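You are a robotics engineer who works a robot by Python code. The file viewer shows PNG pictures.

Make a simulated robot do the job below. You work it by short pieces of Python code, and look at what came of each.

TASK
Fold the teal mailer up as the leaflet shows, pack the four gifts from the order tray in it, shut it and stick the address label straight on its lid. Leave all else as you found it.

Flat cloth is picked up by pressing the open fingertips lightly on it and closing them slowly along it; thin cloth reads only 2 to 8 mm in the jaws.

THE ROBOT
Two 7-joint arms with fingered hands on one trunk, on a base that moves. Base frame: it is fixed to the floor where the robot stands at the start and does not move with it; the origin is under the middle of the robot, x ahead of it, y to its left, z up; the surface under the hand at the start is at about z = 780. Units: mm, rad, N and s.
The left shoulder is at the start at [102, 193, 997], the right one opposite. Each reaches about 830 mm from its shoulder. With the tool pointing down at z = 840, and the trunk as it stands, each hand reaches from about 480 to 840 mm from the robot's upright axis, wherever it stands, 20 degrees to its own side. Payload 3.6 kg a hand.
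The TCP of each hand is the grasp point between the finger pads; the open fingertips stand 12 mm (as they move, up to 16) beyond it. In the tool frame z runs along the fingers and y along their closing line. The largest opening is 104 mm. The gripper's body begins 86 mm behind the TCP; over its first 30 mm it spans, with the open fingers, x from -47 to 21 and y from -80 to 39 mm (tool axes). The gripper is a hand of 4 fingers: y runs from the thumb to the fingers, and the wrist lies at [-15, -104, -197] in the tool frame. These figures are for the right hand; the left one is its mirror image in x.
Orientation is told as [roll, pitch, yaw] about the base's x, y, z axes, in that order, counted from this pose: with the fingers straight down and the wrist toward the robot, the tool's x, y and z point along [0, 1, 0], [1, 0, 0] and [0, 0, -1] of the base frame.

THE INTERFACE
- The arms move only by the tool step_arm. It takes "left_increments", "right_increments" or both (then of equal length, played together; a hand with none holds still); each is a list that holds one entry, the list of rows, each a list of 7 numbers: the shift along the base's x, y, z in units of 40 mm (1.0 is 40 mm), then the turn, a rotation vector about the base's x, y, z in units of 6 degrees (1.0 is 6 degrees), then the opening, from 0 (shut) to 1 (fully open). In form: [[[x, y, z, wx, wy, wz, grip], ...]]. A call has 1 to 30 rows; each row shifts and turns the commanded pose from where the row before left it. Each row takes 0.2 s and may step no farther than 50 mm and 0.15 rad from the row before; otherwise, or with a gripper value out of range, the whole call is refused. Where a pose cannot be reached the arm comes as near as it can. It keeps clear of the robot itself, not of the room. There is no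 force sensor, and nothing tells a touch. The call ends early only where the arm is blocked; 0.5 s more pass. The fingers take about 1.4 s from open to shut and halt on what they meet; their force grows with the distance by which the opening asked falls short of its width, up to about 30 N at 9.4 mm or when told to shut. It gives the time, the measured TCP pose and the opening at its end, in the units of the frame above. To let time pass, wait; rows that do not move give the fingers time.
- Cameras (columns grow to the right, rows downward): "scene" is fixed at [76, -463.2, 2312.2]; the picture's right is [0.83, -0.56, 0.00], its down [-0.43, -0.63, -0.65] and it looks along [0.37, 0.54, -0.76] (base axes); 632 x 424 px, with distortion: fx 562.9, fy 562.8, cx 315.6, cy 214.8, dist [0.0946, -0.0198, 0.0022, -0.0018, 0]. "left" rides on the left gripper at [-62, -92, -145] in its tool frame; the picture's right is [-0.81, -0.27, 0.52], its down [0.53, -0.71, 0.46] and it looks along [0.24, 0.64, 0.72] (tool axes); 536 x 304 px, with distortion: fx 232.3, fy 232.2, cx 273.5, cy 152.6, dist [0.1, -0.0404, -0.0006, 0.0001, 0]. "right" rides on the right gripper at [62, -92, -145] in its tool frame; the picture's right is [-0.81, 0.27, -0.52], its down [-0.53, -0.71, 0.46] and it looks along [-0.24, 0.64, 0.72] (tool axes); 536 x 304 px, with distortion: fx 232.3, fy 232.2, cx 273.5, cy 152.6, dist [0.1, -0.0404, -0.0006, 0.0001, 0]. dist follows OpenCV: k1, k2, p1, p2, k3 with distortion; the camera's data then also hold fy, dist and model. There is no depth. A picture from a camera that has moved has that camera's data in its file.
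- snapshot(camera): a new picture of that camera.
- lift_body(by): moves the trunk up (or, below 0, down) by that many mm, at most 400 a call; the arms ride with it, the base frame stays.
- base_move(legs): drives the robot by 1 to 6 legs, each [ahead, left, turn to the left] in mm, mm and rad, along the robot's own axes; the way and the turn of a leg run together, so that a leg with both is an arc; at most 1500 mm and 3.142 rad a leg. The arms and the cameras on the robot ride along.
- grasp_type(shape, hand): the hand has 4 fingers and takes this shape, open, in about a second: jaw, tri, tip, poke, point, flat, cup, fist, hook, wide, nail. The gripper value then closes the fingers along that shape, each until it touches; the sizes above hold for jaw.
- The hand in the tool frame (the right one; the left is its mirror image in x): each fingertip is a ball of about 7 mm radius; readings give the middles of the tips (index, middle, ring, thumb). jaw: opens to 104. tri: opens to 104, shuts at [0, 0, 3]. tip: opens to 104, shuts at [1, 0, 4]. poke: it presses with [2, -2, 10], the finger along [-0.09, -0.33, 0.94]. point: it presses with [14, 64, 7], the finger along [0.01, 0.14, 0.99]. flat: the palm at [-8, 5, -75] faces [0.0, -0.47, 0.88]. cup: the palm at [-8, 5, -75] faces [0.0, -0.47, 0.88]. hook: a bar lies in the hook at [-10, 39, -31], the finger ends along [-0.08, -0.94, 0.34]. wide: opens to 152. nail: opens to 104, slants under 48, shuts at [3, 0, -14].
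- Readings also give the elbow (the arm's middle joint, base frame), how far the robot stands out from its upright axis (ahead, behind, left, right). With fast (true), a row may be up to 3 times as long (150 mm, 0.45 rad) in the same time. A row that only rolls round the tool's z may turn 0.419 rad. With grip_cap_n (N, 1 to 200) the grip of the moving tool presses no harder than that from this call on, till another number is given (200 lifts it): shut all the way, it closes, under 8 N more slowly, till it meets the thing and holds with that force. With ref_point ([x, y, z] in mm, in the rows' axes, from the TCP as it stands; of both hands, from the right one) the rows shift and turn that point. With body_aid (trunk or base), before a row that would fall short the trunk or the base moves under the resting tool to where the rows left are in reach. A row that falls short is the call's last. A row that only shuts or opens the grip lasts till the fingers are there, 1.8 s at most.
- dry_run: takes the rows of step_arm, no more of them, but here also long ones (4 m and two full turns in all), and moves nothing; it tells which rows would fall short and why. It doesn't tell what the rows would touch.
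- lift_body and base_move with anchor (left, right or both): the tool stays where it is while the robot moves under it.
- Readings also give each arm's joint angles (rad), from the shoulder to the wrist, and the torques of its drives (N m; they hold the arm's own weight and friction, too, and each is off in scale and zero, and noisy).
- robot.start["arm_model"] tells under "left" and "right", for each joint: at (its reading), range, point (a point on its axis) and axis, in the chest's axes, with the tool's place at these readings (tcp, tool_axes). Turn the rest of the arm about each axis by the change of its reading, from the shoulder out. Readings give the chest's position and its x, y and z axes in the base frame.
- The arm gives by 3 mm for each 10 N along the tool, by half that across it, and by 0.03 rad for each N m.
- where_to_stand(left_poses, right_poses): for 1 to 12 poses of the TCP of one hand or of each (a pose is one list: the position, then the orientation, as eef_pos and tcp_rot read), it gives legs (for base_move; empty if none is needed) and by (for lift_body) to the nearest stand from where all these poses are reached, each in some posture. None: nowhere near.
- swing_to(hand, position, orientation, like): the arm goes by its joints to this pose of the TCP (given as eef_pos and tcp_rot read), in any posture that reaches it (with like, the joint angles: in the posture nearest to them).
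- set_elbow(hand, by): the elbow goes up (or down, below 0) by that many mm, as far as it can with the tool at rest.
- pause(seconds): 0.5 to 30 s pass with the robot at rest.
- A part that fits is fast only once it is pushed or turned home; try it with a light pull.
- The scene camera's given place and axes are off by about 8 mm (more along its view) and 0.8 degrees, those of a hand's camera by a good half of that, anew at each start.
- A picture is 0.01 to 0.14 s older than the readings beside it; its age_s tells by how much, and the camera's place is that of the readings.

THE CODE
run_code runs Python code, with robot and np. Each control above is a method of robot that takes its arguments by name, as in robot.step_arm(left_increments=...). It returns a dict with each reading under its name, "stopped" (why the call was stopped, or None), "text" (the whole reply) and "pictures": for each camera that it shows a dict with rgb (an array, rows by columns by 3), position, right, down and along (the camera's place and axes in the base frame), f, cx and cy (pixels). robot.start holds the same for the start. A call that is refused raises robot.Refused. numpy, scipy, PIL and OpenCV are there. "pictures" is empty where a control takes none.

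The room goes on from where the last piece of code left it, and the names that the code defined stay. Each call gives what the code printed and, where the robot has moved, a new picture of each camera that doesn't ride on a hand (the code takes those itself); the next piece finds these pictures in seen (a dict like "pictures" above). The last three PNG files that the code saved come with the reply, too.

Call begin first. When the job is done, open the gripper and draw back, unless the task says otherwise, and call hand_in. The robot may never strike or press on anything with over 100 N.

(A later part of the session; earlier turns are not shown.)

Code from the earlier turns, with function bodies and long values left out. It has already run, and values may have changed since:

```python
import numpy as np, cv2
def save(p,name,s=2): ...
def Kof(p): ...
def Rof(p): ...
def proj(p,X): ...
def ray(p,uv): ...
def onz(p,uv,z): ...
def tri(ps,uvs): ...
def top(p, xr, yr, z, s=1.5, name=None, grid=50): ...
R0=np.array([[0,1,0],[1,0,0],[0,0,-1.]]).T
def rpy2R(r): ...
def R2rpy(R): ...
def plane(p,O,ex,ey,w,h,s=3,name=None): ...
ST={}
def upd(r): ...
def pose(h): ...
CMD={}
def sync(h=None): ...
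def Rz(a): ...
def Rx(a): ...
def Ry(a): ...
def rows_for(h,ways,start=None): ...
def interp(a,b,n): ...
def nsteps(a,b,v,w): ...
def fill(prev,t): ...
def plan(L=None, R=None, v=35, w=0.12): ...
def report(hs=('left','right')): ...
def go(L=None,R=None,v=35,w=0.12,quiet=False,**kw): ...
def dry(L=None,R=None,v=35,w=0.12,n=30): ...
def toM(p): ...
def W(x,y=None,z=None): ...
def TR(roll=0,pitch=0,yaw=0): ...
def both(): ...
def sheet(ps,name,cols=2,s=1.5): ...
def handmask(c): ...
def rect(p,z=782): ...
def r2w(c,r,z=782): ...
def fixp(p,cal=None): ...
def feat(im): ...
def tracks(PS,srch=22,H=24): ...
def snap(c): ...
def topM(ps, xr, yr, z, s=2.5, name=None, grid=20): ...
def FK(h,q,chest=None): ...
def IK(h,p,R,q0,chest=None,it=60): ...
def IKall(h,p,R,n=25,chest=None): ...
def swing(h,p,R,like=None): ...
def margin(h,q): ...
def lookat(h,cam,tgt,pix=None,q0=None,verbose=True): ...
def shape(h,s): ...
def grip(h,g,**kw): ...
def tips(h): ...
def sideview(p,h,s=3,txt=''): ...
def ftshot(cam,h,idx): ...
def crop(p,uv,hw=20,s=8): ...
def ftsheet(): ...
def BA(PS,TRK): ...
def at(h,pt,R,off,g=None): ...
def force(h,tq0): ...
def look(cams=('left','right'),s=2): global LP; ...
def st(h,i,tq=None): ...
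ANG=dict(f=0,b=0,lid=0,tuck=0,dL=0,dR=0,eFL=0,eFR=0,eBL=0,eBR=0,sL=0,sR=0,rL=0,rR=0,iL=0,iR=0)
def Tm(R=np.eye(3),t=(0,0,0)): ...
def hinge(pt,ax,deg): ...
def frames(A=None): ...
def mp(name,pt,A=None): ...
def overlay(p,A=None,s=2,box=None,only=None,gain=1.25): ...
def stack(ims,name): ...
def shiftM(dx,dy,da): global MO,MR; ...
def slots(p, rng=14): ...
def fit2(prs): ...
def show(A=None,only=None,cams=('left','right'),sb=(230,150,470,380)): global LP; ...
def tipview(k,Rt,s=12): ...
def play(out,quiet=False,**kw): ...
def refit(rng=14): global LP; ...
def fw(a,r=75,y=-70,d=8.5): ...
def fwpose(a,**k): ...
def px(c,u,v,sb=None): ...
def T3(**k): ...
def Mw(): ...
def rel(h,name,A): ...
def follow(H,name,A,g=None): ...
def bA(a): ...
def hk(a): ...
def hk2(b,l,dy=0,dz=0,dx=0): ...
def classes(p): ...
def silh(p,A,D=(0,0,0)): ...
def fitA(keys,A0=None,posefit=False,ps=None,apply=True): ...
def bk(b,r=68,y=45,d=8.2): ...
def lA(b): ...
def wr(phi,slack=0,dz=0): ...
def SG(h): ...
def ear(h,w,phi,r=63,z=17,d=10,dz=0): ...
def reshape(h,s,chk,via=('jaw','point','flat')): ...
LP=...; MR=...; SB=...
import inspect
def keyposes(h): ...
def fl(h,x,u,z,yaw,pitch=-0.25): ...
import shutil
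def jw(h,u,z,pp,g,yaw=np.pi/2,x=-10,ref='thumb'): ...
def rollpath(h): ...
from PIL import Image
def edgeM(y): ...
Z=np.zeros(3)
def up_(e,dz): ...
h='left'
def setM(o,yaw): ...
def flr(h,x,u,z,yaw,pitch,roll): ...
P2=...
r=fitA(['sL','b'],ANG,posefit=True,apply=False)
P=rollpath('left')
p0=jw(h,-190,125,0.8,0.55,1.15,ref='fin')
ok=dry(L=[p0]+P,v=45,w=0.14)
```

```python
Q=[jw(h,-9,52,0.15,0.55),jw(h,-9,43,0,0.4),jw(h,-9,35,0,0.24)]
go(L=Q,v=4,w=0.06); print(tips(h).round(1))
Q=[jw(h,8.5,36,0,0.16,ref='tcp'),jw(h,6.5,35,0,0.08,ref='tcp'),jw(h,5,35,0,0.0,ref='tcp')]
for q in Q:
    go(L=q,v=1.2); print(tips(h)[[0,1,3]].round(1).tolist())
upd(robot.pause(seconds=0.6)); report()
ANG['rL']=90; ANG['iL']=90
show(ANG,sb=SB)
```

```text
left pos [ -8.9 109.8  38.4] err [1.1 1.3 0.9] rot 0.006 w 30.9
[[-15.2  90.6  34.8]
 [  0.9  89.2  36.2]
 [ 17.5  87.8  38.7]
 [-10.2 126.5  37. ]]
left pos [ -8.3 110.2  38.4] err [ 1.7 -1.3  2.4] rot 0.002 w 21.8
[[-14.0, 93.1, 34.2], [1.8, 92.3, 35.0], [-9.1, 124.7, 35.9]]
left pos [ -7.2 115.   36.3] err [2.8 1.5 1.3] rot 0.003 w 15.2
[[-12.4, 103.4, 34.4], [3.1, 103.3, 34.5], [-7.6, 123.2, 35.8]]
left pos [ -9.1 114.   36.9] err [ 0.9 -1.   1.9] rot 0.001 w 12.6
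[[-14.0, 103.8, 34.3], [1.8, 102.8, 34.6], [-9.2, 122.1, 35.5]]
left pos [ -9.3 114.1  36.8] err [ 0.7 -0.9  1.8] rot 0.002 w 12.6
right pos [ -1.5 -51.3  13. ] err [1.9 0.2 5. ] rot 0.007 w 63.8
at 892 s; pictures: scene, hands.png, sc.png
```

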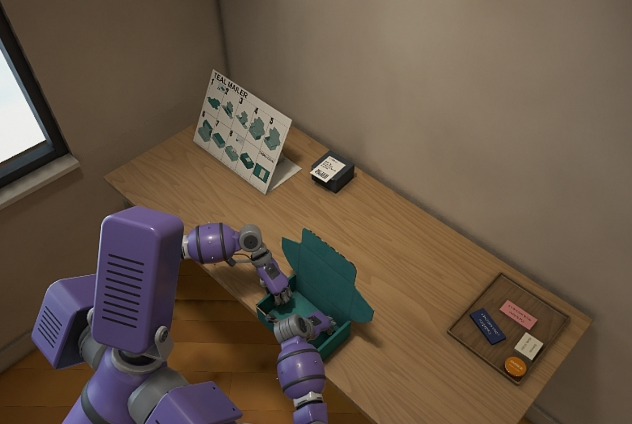

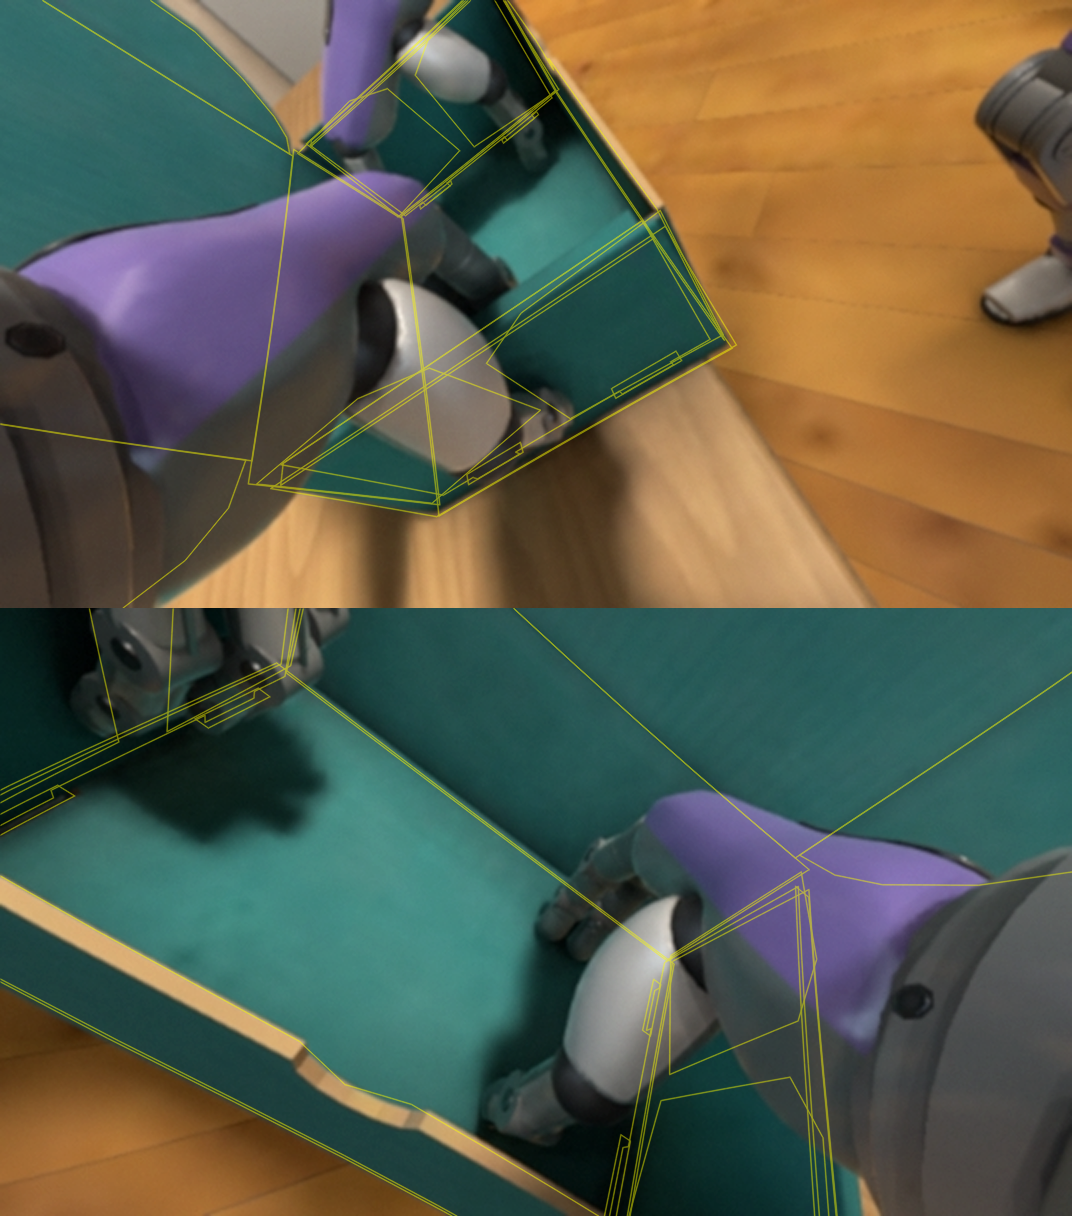

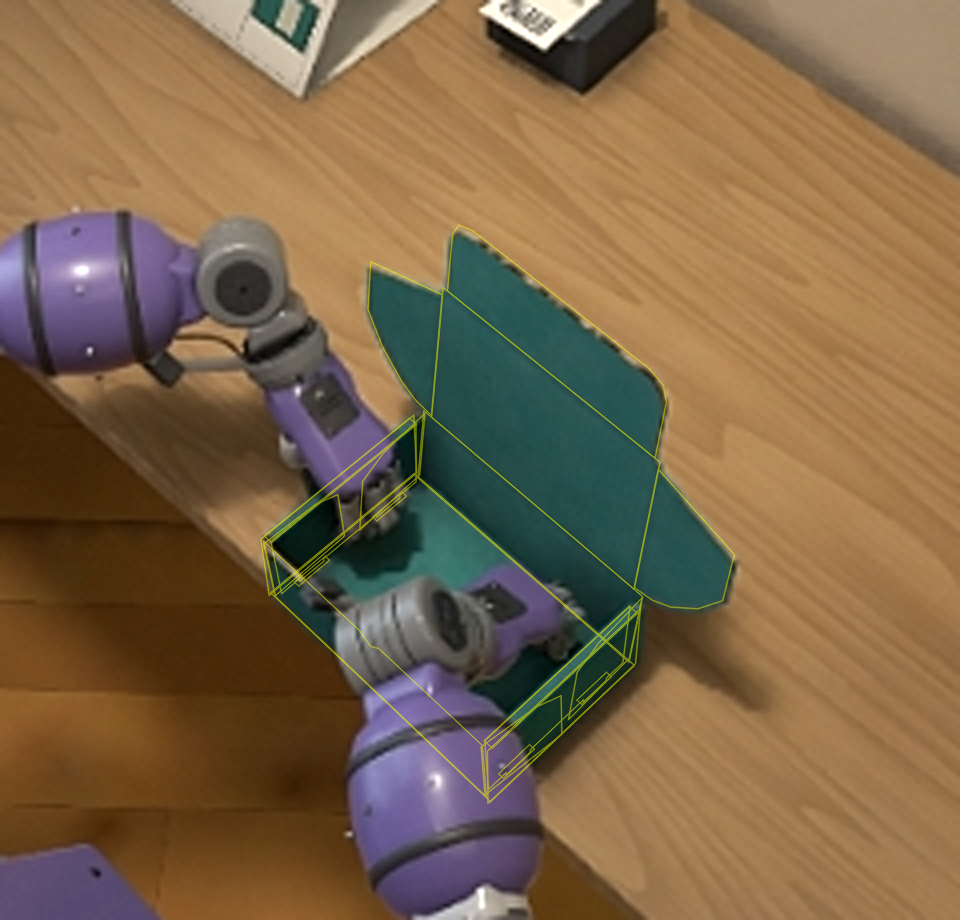

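```python
grip('left',0.42)
go(L=[jw(h,5,70,0,0.45,ref='tcp'),jw(h,2,125,0,0.5,ref='tcp')],v=12)
go(R=at('right',(-2,-48,45),TR(),Z,0.6),v=10)
show(ANG,sb=SB)
im=LP['right']['rgb']
Image.fromarray(np.clip(im[0:160,0:200].astype(float)*1.8,0,255).astype('uint8')).resize((1000,800),Image.BICUBIC).save('z.png')
```

```text
left pos [ -7.1 118.  124.6] err [ 2.9 -0.  -0.4] rot 0.003 w 51.0
right pos [ -1.5 -48.4  44.7] err [ 0.5 -0.4 -0.3] rot 0.004 w 61.9
at 897 s; pictures: scene, hands.png, sc.png, z.png
```

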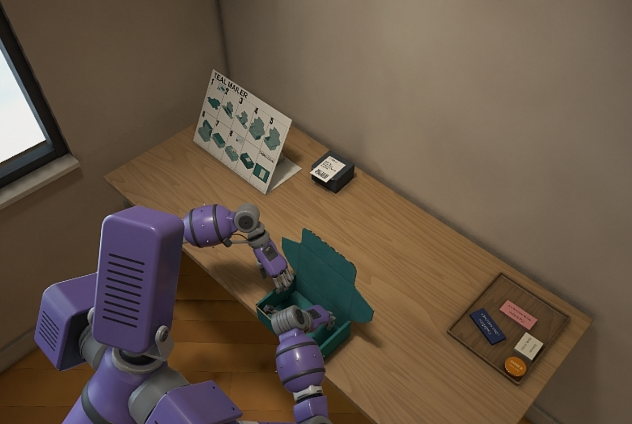

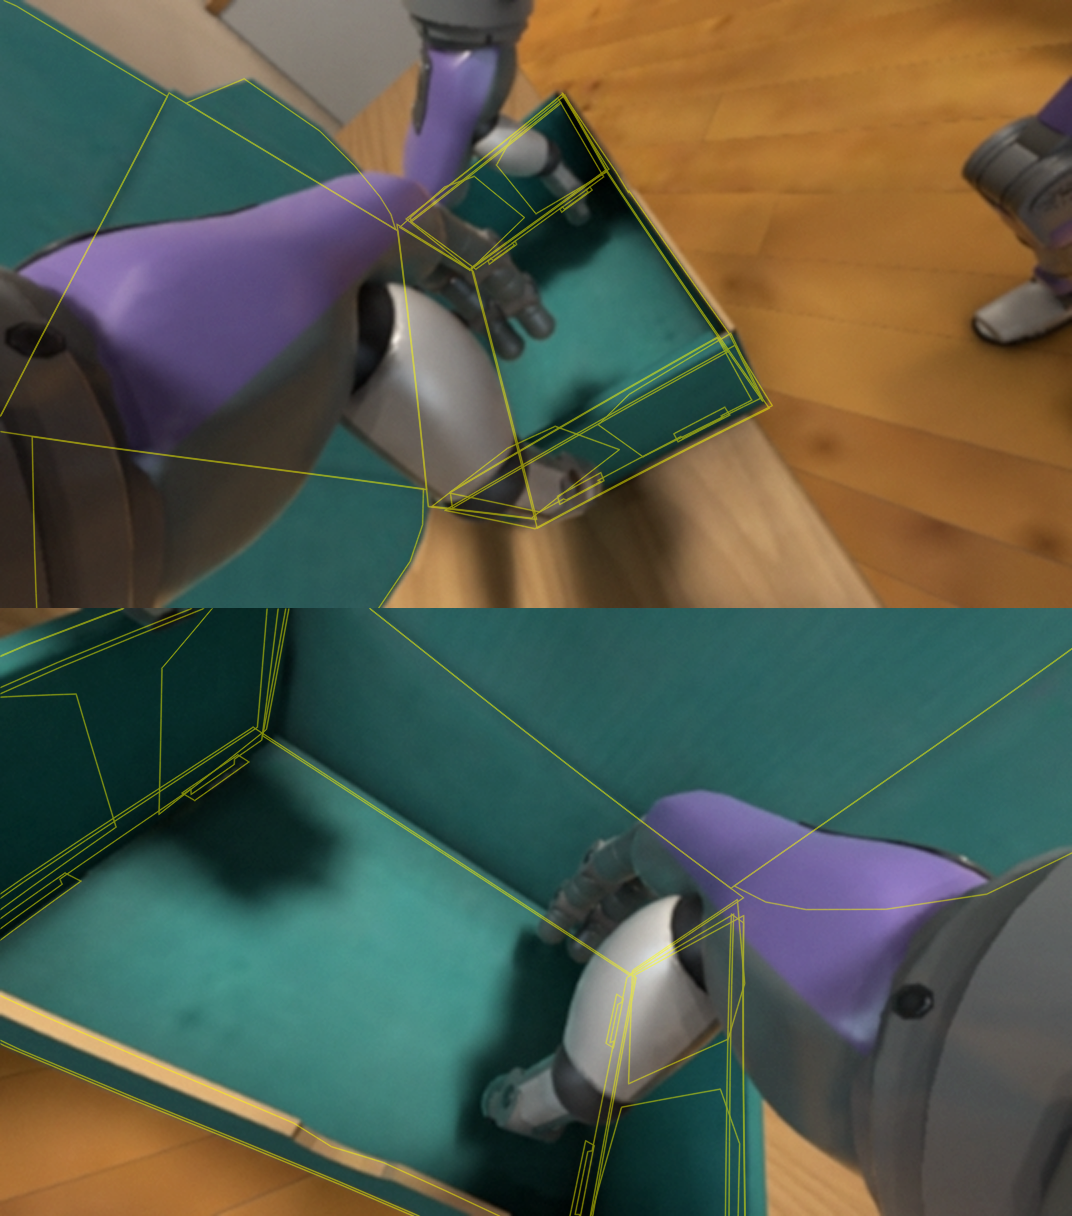

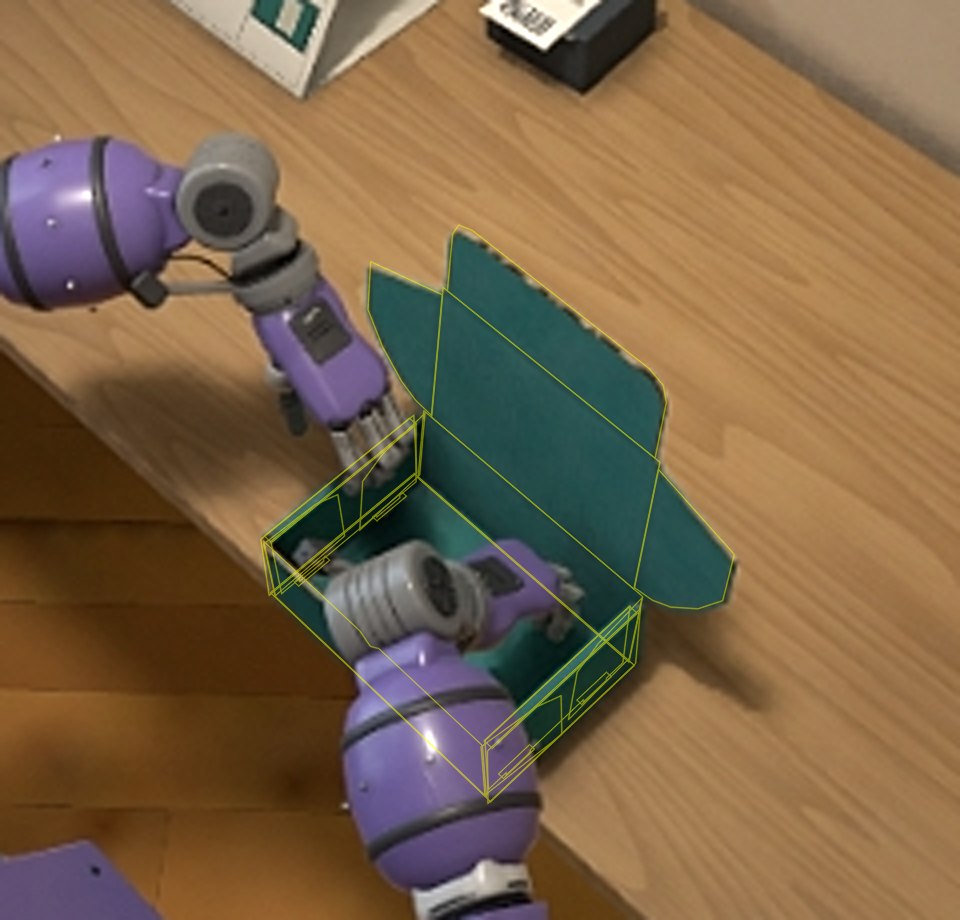

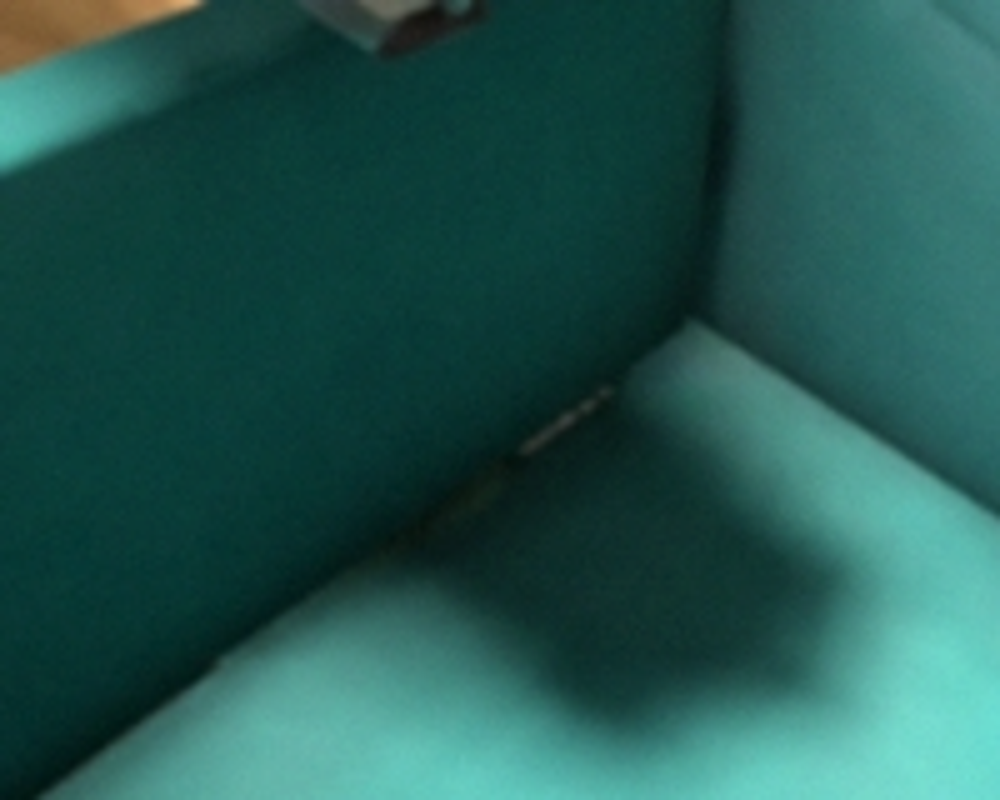

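```python
go(L=[jw(h,-20,160,0,0.5,1.3,x=-25,ref='tcp'),jw(h,-130,190,0,0.5,0.6,x=-50,ref='tcp')],v=25)
P=[at('right',(5,10,40),TR(),Z,0.45),at('right',(25,10,17),TR(),Z,0.45)]
PP=at('right',(105,10,17),TR(),Z,0.45)
print(dry(R=P+[PP]))
go(R=P,v=15); go(R=PP,v=6); print(tips('right').round(1))
go(R=[at('right',(80,10,20),TR(),Z,0.45),at('right',(70,0,130),TR(),Z,0.45),at('right',(20,-150,190),TR(0,0,0.2),Z,0.45)],v=25)
shiftM(69,0,0)
show(ANG,sb=SB)
r=fitA(['b','f','lid'],ANG,posefit=True,apply=True); ANG.update(r)
show(ANG,sb=SB)
```

```text
left pos [-48.1 249.2 189.9] err [ 1.9 -0.8 -0.1] rot 0.010 w 51.3
DRY(6 rows): every row is in reach
True
right pos [26.9  9.2 16.1] err [ 1.9 -0.8 -0.9] rot 0.005 w 46.7
right pos [106.6   9.4  16.3] err [ 1.6 -0.6 -0.7] rot 0.007 w 46.5
[[137.1  15.4  12. ]
 [136.4  -1.4  11.5]
 [138.7 -17.3  16.5]
 [ 75.6   8.6  14. ]]
right pos [  20.4 -148.8  190.5] err [0.4 1.2 0.5] rot 0.004 w 46.9
M: [592.13 283.58 781.  ] 0.18977230235816075
fitA {'b': 85.4, 'f': 85.2, 'lid': 0.2} [20.62 -0.78  0.  ]
M: [612.53 286.7  781.  ] 0.19295007395053387
at 908 s; pictures: scene, hands.png, sc.png
```

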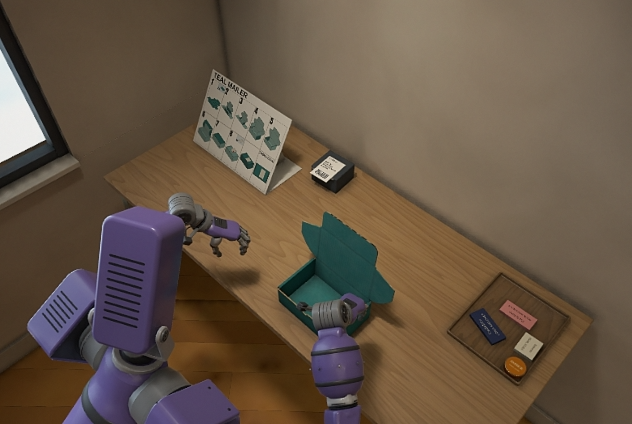

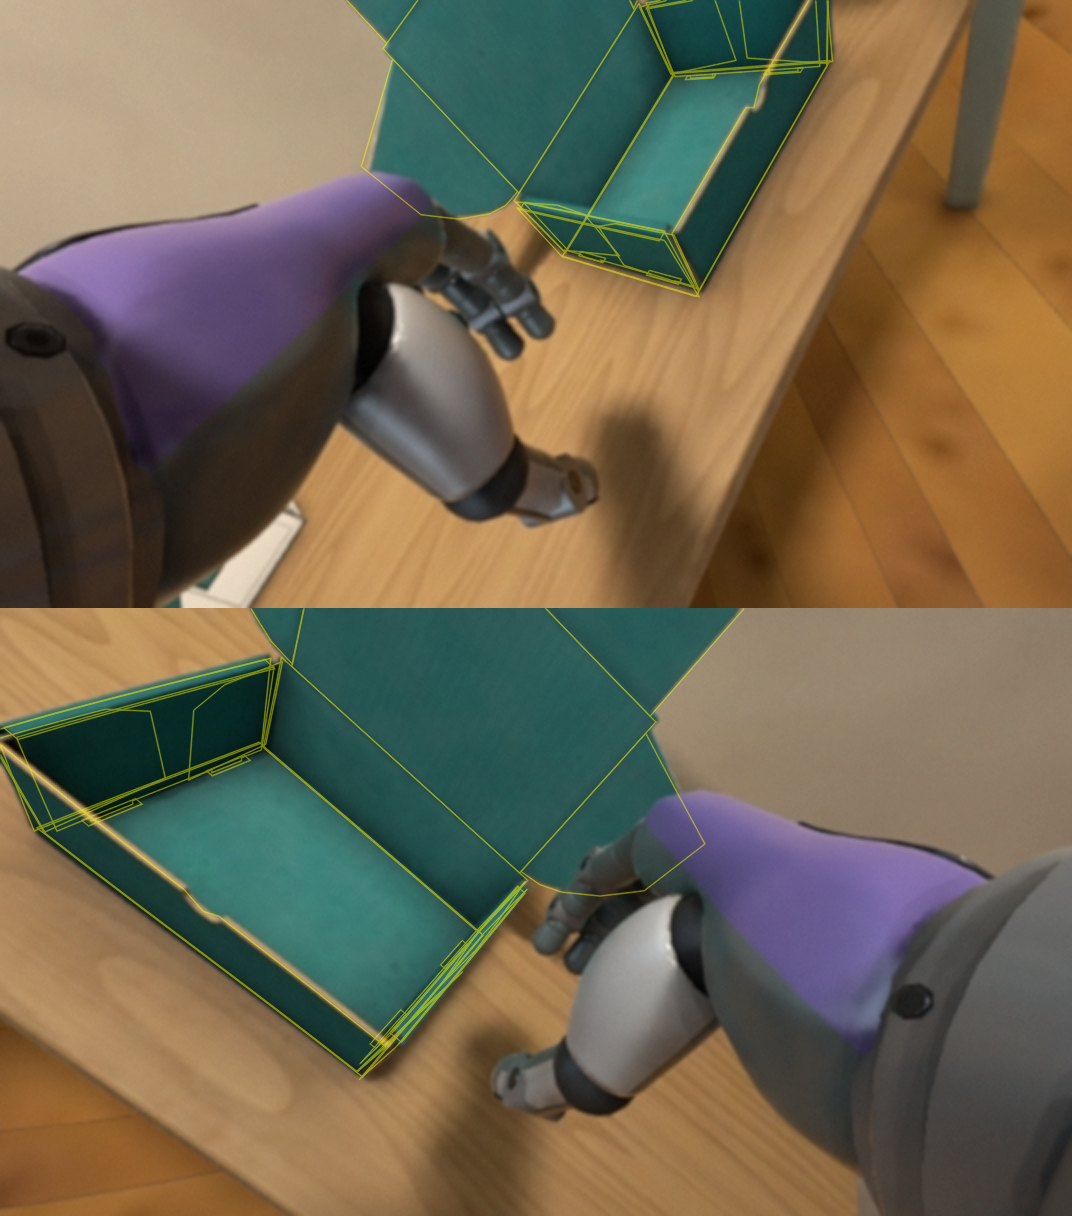

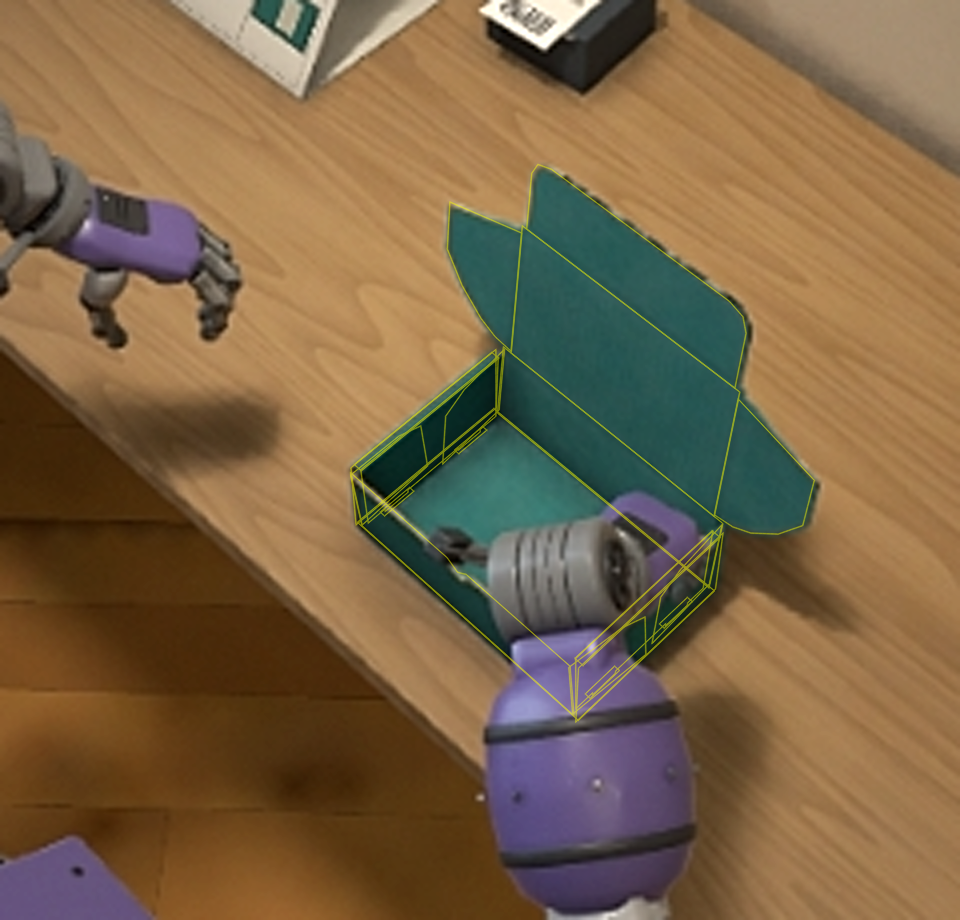

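```python
print([round(edgeM(y),1) for y in(-600,-300,0,300)])
p=snap('scene')
Image.fromarray(p['rgb'][255:405,430:600]).resize((1020,900),Image.BICUBIC).save('z.png')
G={'navy':(995,-40),'pink':(1100,-65),'cream':(1045,-155),'tin':(965,-178)}
for k,v in G.items(): print(k,toM(np.array([v[0],v[1],781.])).round())
for px in [(592,321),(521,423),(105,178),(501,272),(571,318),(519,384),(448,334)]:
    try: print(px,toM(onz(p,px,781)).round())
    except Exception as e: print(e); break
print(ST['robot x, y, heading'],toM(np.array(list(ST['robot x, y, heading'][:2])+[781])),ST['trunk travel left (down, up)'],toM(np.array(ST['chest position'])))
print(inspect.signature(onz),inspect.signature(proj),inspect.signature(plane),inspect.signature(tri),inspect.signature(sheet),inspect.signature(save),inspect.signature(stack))
```

```text
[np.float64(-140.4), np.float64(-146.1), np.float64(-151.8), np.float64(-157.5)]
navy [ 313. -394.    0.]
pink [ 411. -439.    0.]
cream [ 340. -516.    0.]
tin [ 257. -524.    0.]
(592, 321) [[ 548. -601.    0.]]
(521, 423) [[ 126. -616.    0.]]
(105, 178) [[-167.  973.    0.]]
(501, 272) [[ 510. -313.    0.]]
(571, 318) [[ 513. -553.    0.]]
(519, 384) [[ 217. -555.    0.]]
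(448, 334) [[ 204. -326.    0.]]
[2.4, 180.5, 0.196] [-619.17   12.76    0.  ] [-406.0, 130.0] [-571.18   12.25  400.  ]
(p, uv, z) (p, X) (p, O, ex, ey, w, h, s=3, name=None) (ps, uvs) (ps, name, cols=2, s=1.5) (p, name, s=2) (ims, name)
at 908 s; pictures: z.png
```

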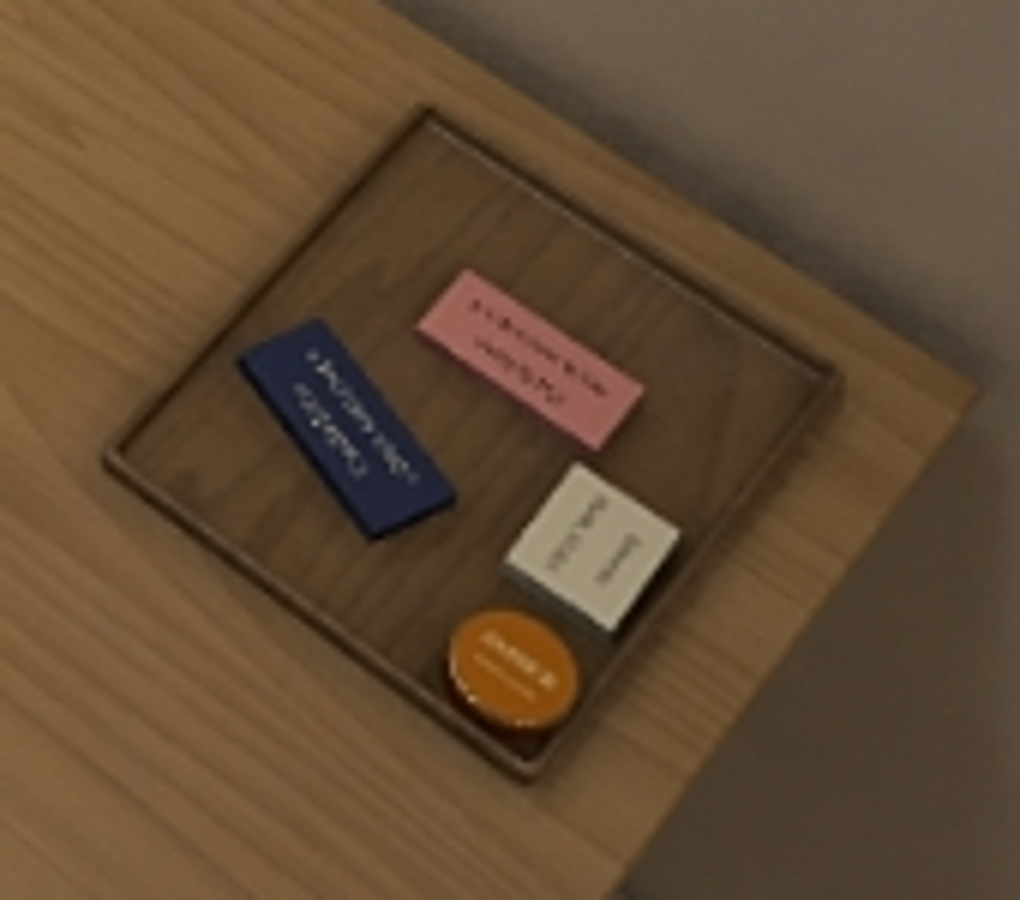

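```python
def zp(u,v): return (430+u/6-0.42,255+v/6-0.42)
for nm,z,pts in [('navy',798,[(237,357),(322,318),(457,492),(372,533)]),('pink',796,[(416,323),(467,268),(648,388),(598,447)]),('cream',815,[(503,556),(577,462),(683,533),(610,628)]),('tin',810,[(449,660),(500,608),(578,680),(525,727)])]:
    c=np.array([toM(onz(p,zp(*q),z))[0] for q in pts])
    print(nm,c[:,:2].round().tolist(),c.mean(0).round(),[round(np.linalg.norm(c[i]-c[(i+1)%4])) for i in range(4)],[round(np.degrees(np.arctan2(*(c[(i+1)%4]-c[i])[1::-1]))) for i in range(4)])
from scipy.spatial.transform import Rotation as Rot
def rpy(R): return Rot.from_matrix(R@R0.T).as_euler('xyz').tolist()
ps=[list(W(405,-439,12))+rpy(TR(0,0,0)),list(W(305,-394,12))+rpy(TR(0,0,-0.4)),list(W(330,-510,20))+rpy(TR(0,0,0)),list(W(250,-520,20))+rpy(TR(0,0,0))]
print(robot.where_to_stand(right_poses=ps)['text'])
print(robot.where_to_stand(left_poses=ps)['text'])
```

```text
navy [[295.0, -334.0], [344.0, -351.0], [308.0, -453.0], [259.0, -436.0]] [ 302. -394.   17.] [53, 108, 51, 108] [-19, -110, 161, 71]
pink [[377.0, -386.0], [424.0, -386.0], [427.0, -487.0], [380.0, -487.0]] [ 402. -437.   15.] [47, 101, 47, 101] [0, -88, -180, 91]
cream [[283.0, -488.0], [352.0, -486.0], [354.0, -541.0], [286.0, -542.0]] [ 319. -514.   34.] [69, 55, 68, 54] [2, -88, -179, 93]
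tin [[222.0, -498.0], [262.0, -501.0], [256.0, -545.0], [218.0, -541.0]] [ 239. -521.   29.] [40, 45, 38, 42] [-4, -98, 173, 85]
legs: [[375.0, -150.0, 0.0]]
by: -100.0
legs: [[375.0, -300.0, 0.0], [0.0, 0.0, -0.524]]
by: -100.0
at 908 s; pictures: scene
```

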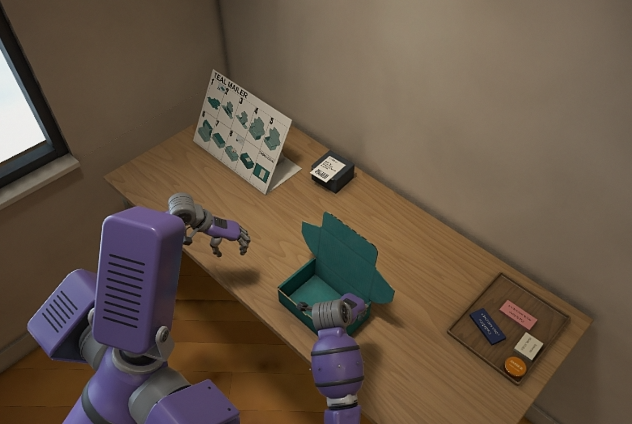

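```python
go(R=at('right',(-120,-330,200),TR(0,0,0.2),Z,0.45),v=35)
r=lookat('right',np.array([-330,-480,330.]),np.array([-100,-1200,-500.]))
print(r)
```

```text
right pos [-119.1 -330.1  201.1] err [ 0.9 -0.1  1.1] rot 0.004 w 46.9
look right [-300. -661.  271.] z [-0.34 -0.71 -0.62] y [ 0.93 -0.34 -0.13] [ 0.94  2.12 -0.82  1.95  0.85 -1.01  0.5 ]
(array([ 444.44, -419.36, 1051.72]), array([[-0.  ,  0.98, -0.2 ],
       [ 0.63, -0.15, -0.76],
       [-0.77, -0.13, -0.62]]), None)
at 909 s; pictures: scene
```

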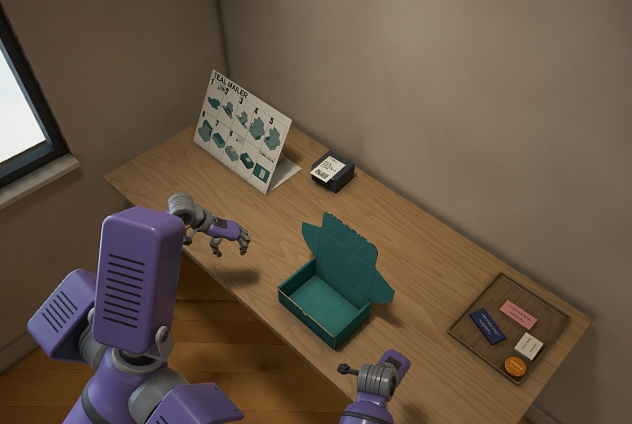

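```python
ok=dry(R=r)
if ok: go(R=r,v=35)
p=snap('right'); 
import cv2
im=cv2.resize(np.clip(p['rgb'].astype(float)*1.3,0,255).astype('uint8'),None,fx=2,fy=2,interpolation=cv2.INTER_CUBIC)
for x in range(-800,801,400):
    for y in range(-2000,-500,200):
        X=W(x,y,-781)
        if (X-np.array(p['position']))@np.array(p['along'])<200: continue
        uv=np.array(proj(p,X)).ravel()*2
        if 0<uv[0]<1072 and 0<uv[1]<608:
            cv2.circle(im,(int(uv[0]),int(uv[1])),2,(255,255,0),-1); cv2.putText(im,f'{x},{y}',(int(uv[0])+3,int(uv[1])),cv2.FONT_HERSHEY_SIMPLEX,0.35,(255,255,0),1)
Image.fromarray(im).save('z.png'); print(ST['stands out'])
```

```text
DRY(11 rows): every row is in reach
right pos [-301.  -661.5  271.6] err [-0.6 -0.7  0.9] rot 0.003 w 46.9
[559.0, 260.0, 442.0, 713.0]
at 912 s; pictures: scene, z.png
```

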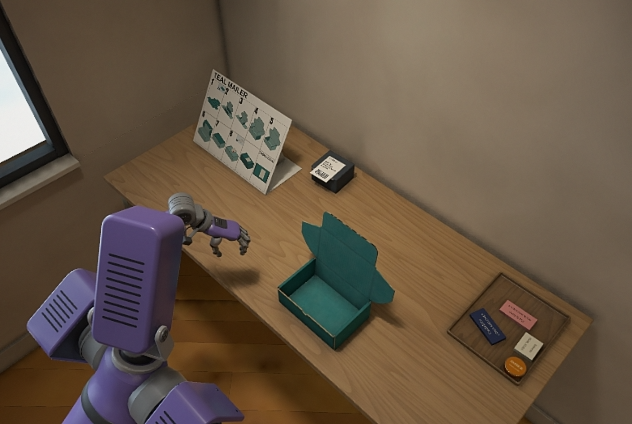

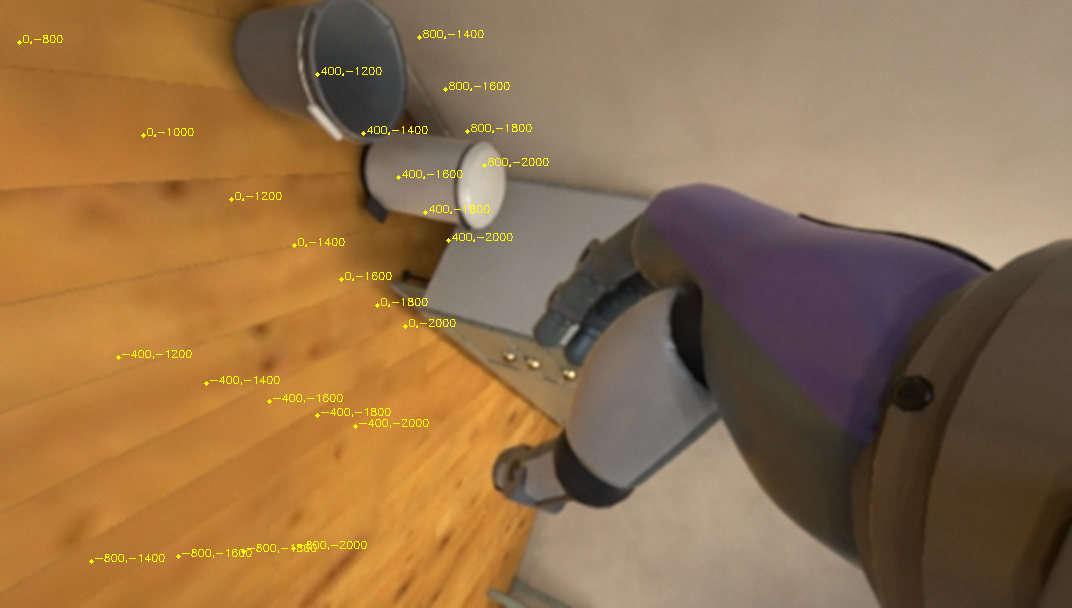

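```python
r=lookat('right',np.array([-420,-640,60.]),np.array([-400,0,-330.]))
print(dry(R=r))
```

```text
look right [-326. -480.    8.] z [ 0.37  0.49 -0.79] y [-0.21  0.87  0.45] [ 0.88  1.28 -1.19  0.65 -0.23  1.81  0.21]
DRY(20 rows): every row is in reach
True
at 912 s; pictures: scene
```

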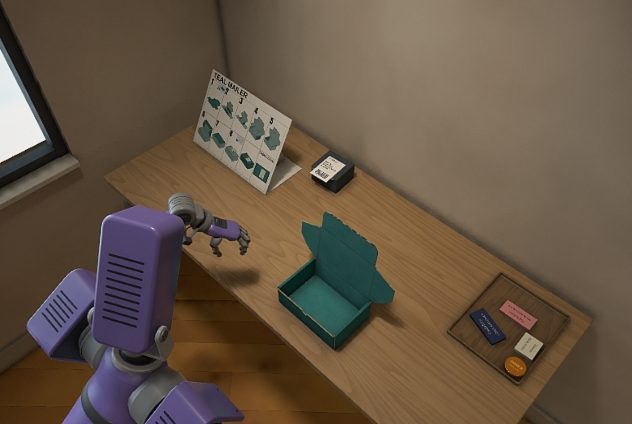

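```python
go(R=r,v=35)
def gridpic(p,pts,name='z.png',gain=1.3):
    im=cv2.resize(np.clip(p['rgb'].astype(float)*gain,0,255).astype('uint8'),None,fx=2,fy=2,interpolation=cv2.INTER_CUBIC)
    for X,lab in pts:
        X=W(*X)
        if (X-np.array(p['position']))@np.array(p['along'])<50: continue
        uv=np.array(proj(p,X)).ravel()*2
        if 0<uv[0]<im.shape[1] and 0<uv[1]<im.shape[0]:
            cv2.circle(im,(int(uv[0]),int(uv[1])),2,(255,255,0),-1); cv2.putText(im,lab,(int(uv[0])+3,int(uv[1])),cv2.FONT_HERSHEY_SIMPLEX,0.35,(255,255,0),1)
    Image.fromarray(im).save(name)
p=snap('right')
gridpic(p,[((-619+dx,-110,z-781),f'{dx},{z}') for dx in range(-200,501,100) for z in range(0,1001,200)])
```

```text
right pos [-326.  -479.3    9.8] err [0.  0.8 1.4] rot 0.002 w 47.0
at 917 s; pictures: scene, z.png
```

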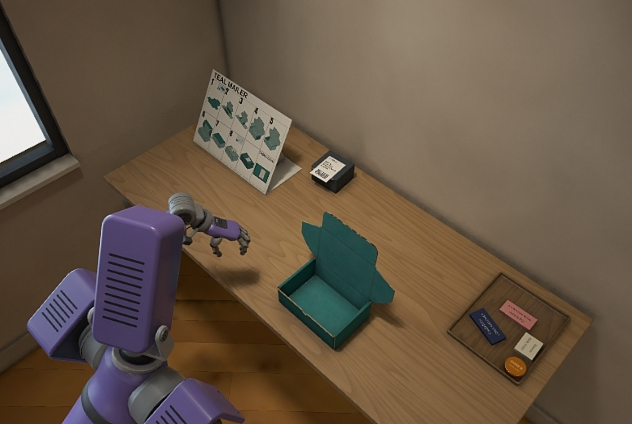

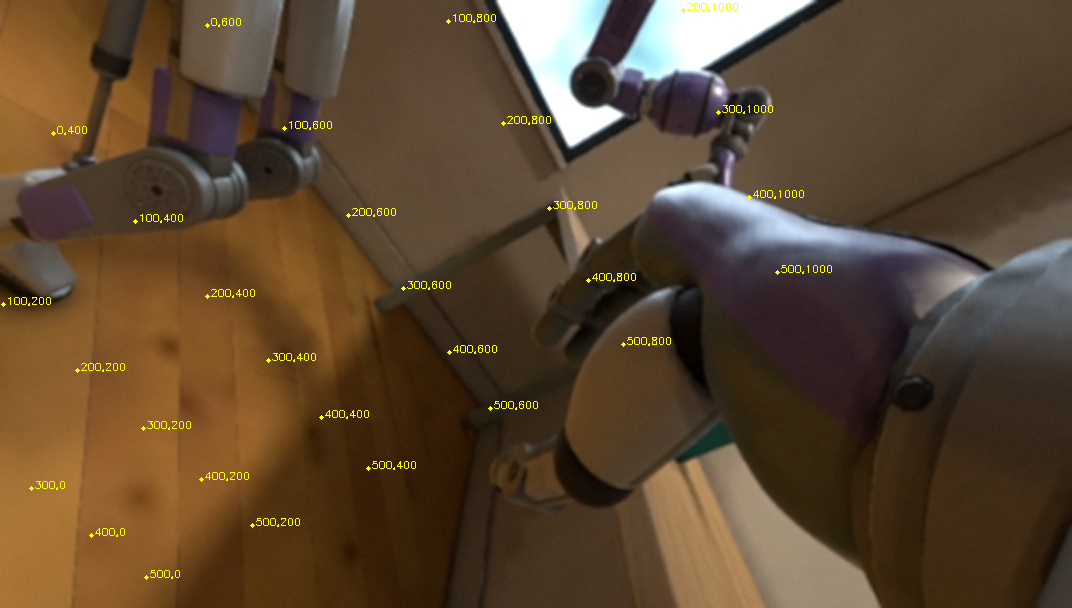

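```python
go(R=(W(-320,-520,260),CMD['right'][1],0.8),v=35)
wp=at('right',(-230,-400,290),TR(0,-0.2,0.0),Z)
swing('right',wp[0],wp[1],like=[1.0,0.9,-0.8,1.9,0.4,-1.3,0.9])
wl=at('left',(-290,500,300),TR(0,-0.1,0.3),Z,0.5)
print(ST['left_joint angles'])
go(L=at('left',(-150,420,280),TR(0,0,-0.3),Z,0.5),v=35)
swing('left',wl[0],wl[1],like=[1.0,0.9,-0.8,1.9,0.4,-1.3,0.9])
print(ST['stands out'])
def baseM():
    b=ST['robot x, y, heading']; return toM(np.array([b[0],b[1],781.]))[:2], b[2]-np.arctan2(MR[1,0],MR[0,0])
def drive(x,y,th=0,**kw):
    b,t=baseM(); d=np.array([x,y])-b
    a=np.cos(t)*d[0]+np.sin(t)*d[1]; l=-np.sin(t)*d[0]+np.cos(t)*d[1]
    legs=[[float(a),float(l),0.0]]
    if abs(th-t)>0.02: legs.append([0.0,0.0,float(th-t)])
    r=robot.base_move(legs=legs,**kw); upd(r); sync(); print('drive',r['stopped'],baseM(),ST['stands out'])
def lift(by,**kw):
    r=robot.lift_body(by=float(by),**kw); upd(r); sync(); print('lift',r['stopped'],toM(np.array(ST['chest position'])).round(),np.round(ST['chest axes'][0],2),ST['trunk travel left (down, up)'])
drive(-420,-220)
report()
```

```text
right pos [-319.3 -519.8  261.1] err [0.7 0.2 1.1] rot 0.004 w 83.3
right pos [-230.3 -400.2  289.8] err [-0.3 -0.2 -0.2] rot 0.005 w 83.4
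[1.775, 2.014, -1.107, 2.281, 1.487, -0.848, 0.419]
[0.984, 0.593, 0.014, 2.058, -2.152, 1.808, 3.011]
left pos [-149.   419.6  278.1] err [ 1.  -0.4 -1.9] rot 0.005 w 51.3
left pos [-289.5  499.4  299.6] err [ 0.5 -0.6 -0.4] rot 0.004 w 51.3
[2.25, 2.073, -1.361, 2.217, 1.412, -1.257, 0.445]
[456.0, 260.0, 564.0, 553.0]
drive None (array([-424.55, -219.77]), np.float64(0.0010499260494661322)) [457.0, 260.0, 564.0, 553.0]
left pos [-90.1 265.7 299. ] err [0. 0. 0.] rot 0.000 w 51.3
right pos [ -33.  -631.8  289.4] err [0. 0. 0.] rot 0.000 w 83.4
at 933 s; pictures: scene
```

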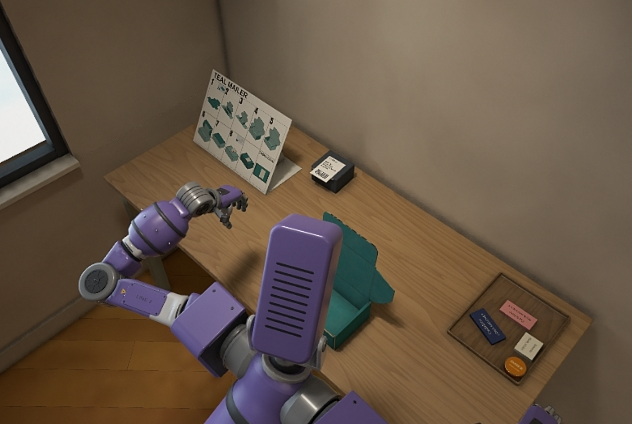

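```python
lift(-90)
report()
for dx in (0,40,80):
    sol=IKall('right',W(402-dx,-437,12),TR(),n=10); print(dx,[(round(s[0],2),np.round(s[1],1).tolist()) for s in sol[:2]])
drive(-345,-220)
w1=at('right',(250,-500,170),TR(0,0,0.0),Z,0.9)
print(dry(R=w1))
```

```text
lift None [-359. -220.  320.] [ 0.82  0.16 -0.55] [-321.0, 216.0]
left pos [-91.7 266.6 210. ] err [0. 0. 0.] rot 0.000 w 51.3
right pos [ -32.9 -634.3  200.1] err [0. 0. 0.] rot 0.000 w 83.4
0 []
40 []
80 [(np.float64(0.77), [1.7, 0.4, -0.8, 0.9, 0.7, -1.1, 0.3]), (np.float64(0.66), [1.6, 0.3, -0.4, 0.9, 0.4, -1.2, 0.2])]
drive None (array([-346.97, -219.04]), np.float64(0.0010499260494661322)) [456.0, 280.0, 540.0, 535.0]
DRY(8 rows): every row is in reach
True
at 936 s; pictures: scene
```

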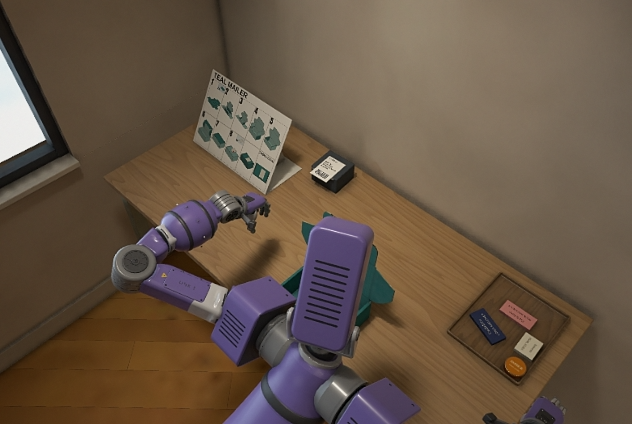

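```python
TP=[]
for pt,R in [((170,-600,130),TR(0,0,0.1)),((310,-610,120),TR(0,0.1,0)),((370,-520,130),TR(0,0.1,0))]:
    w=at('right',pt,R,Z,1.0)
    if dry(R=w):
        go(R=w,v=30); TP.append(snap('right'))
sheet(TP,'z.png',cols=1,s=2)
SC=snap('scene')
```

```text
DRY(5 rows): every row is in reach
right pos [ 169.5 -600.2  128.1] err [-0.5 -0.2 -1.9] rot 0.002 w 101.6
DRY(5 rows): every row is in reach
right pos [ 309.7 -609.8  117.8] err [-0.3  0.2 -2.2] rot 0.006 w 101.6
DRY(4 rows): every row is in reach
right pos [ 369.9 -520.9  127.8] err [-0.1 -0.9 -2.2] rot 0.002 w 101.6
at 941 s; pictures: scene, z.png
```

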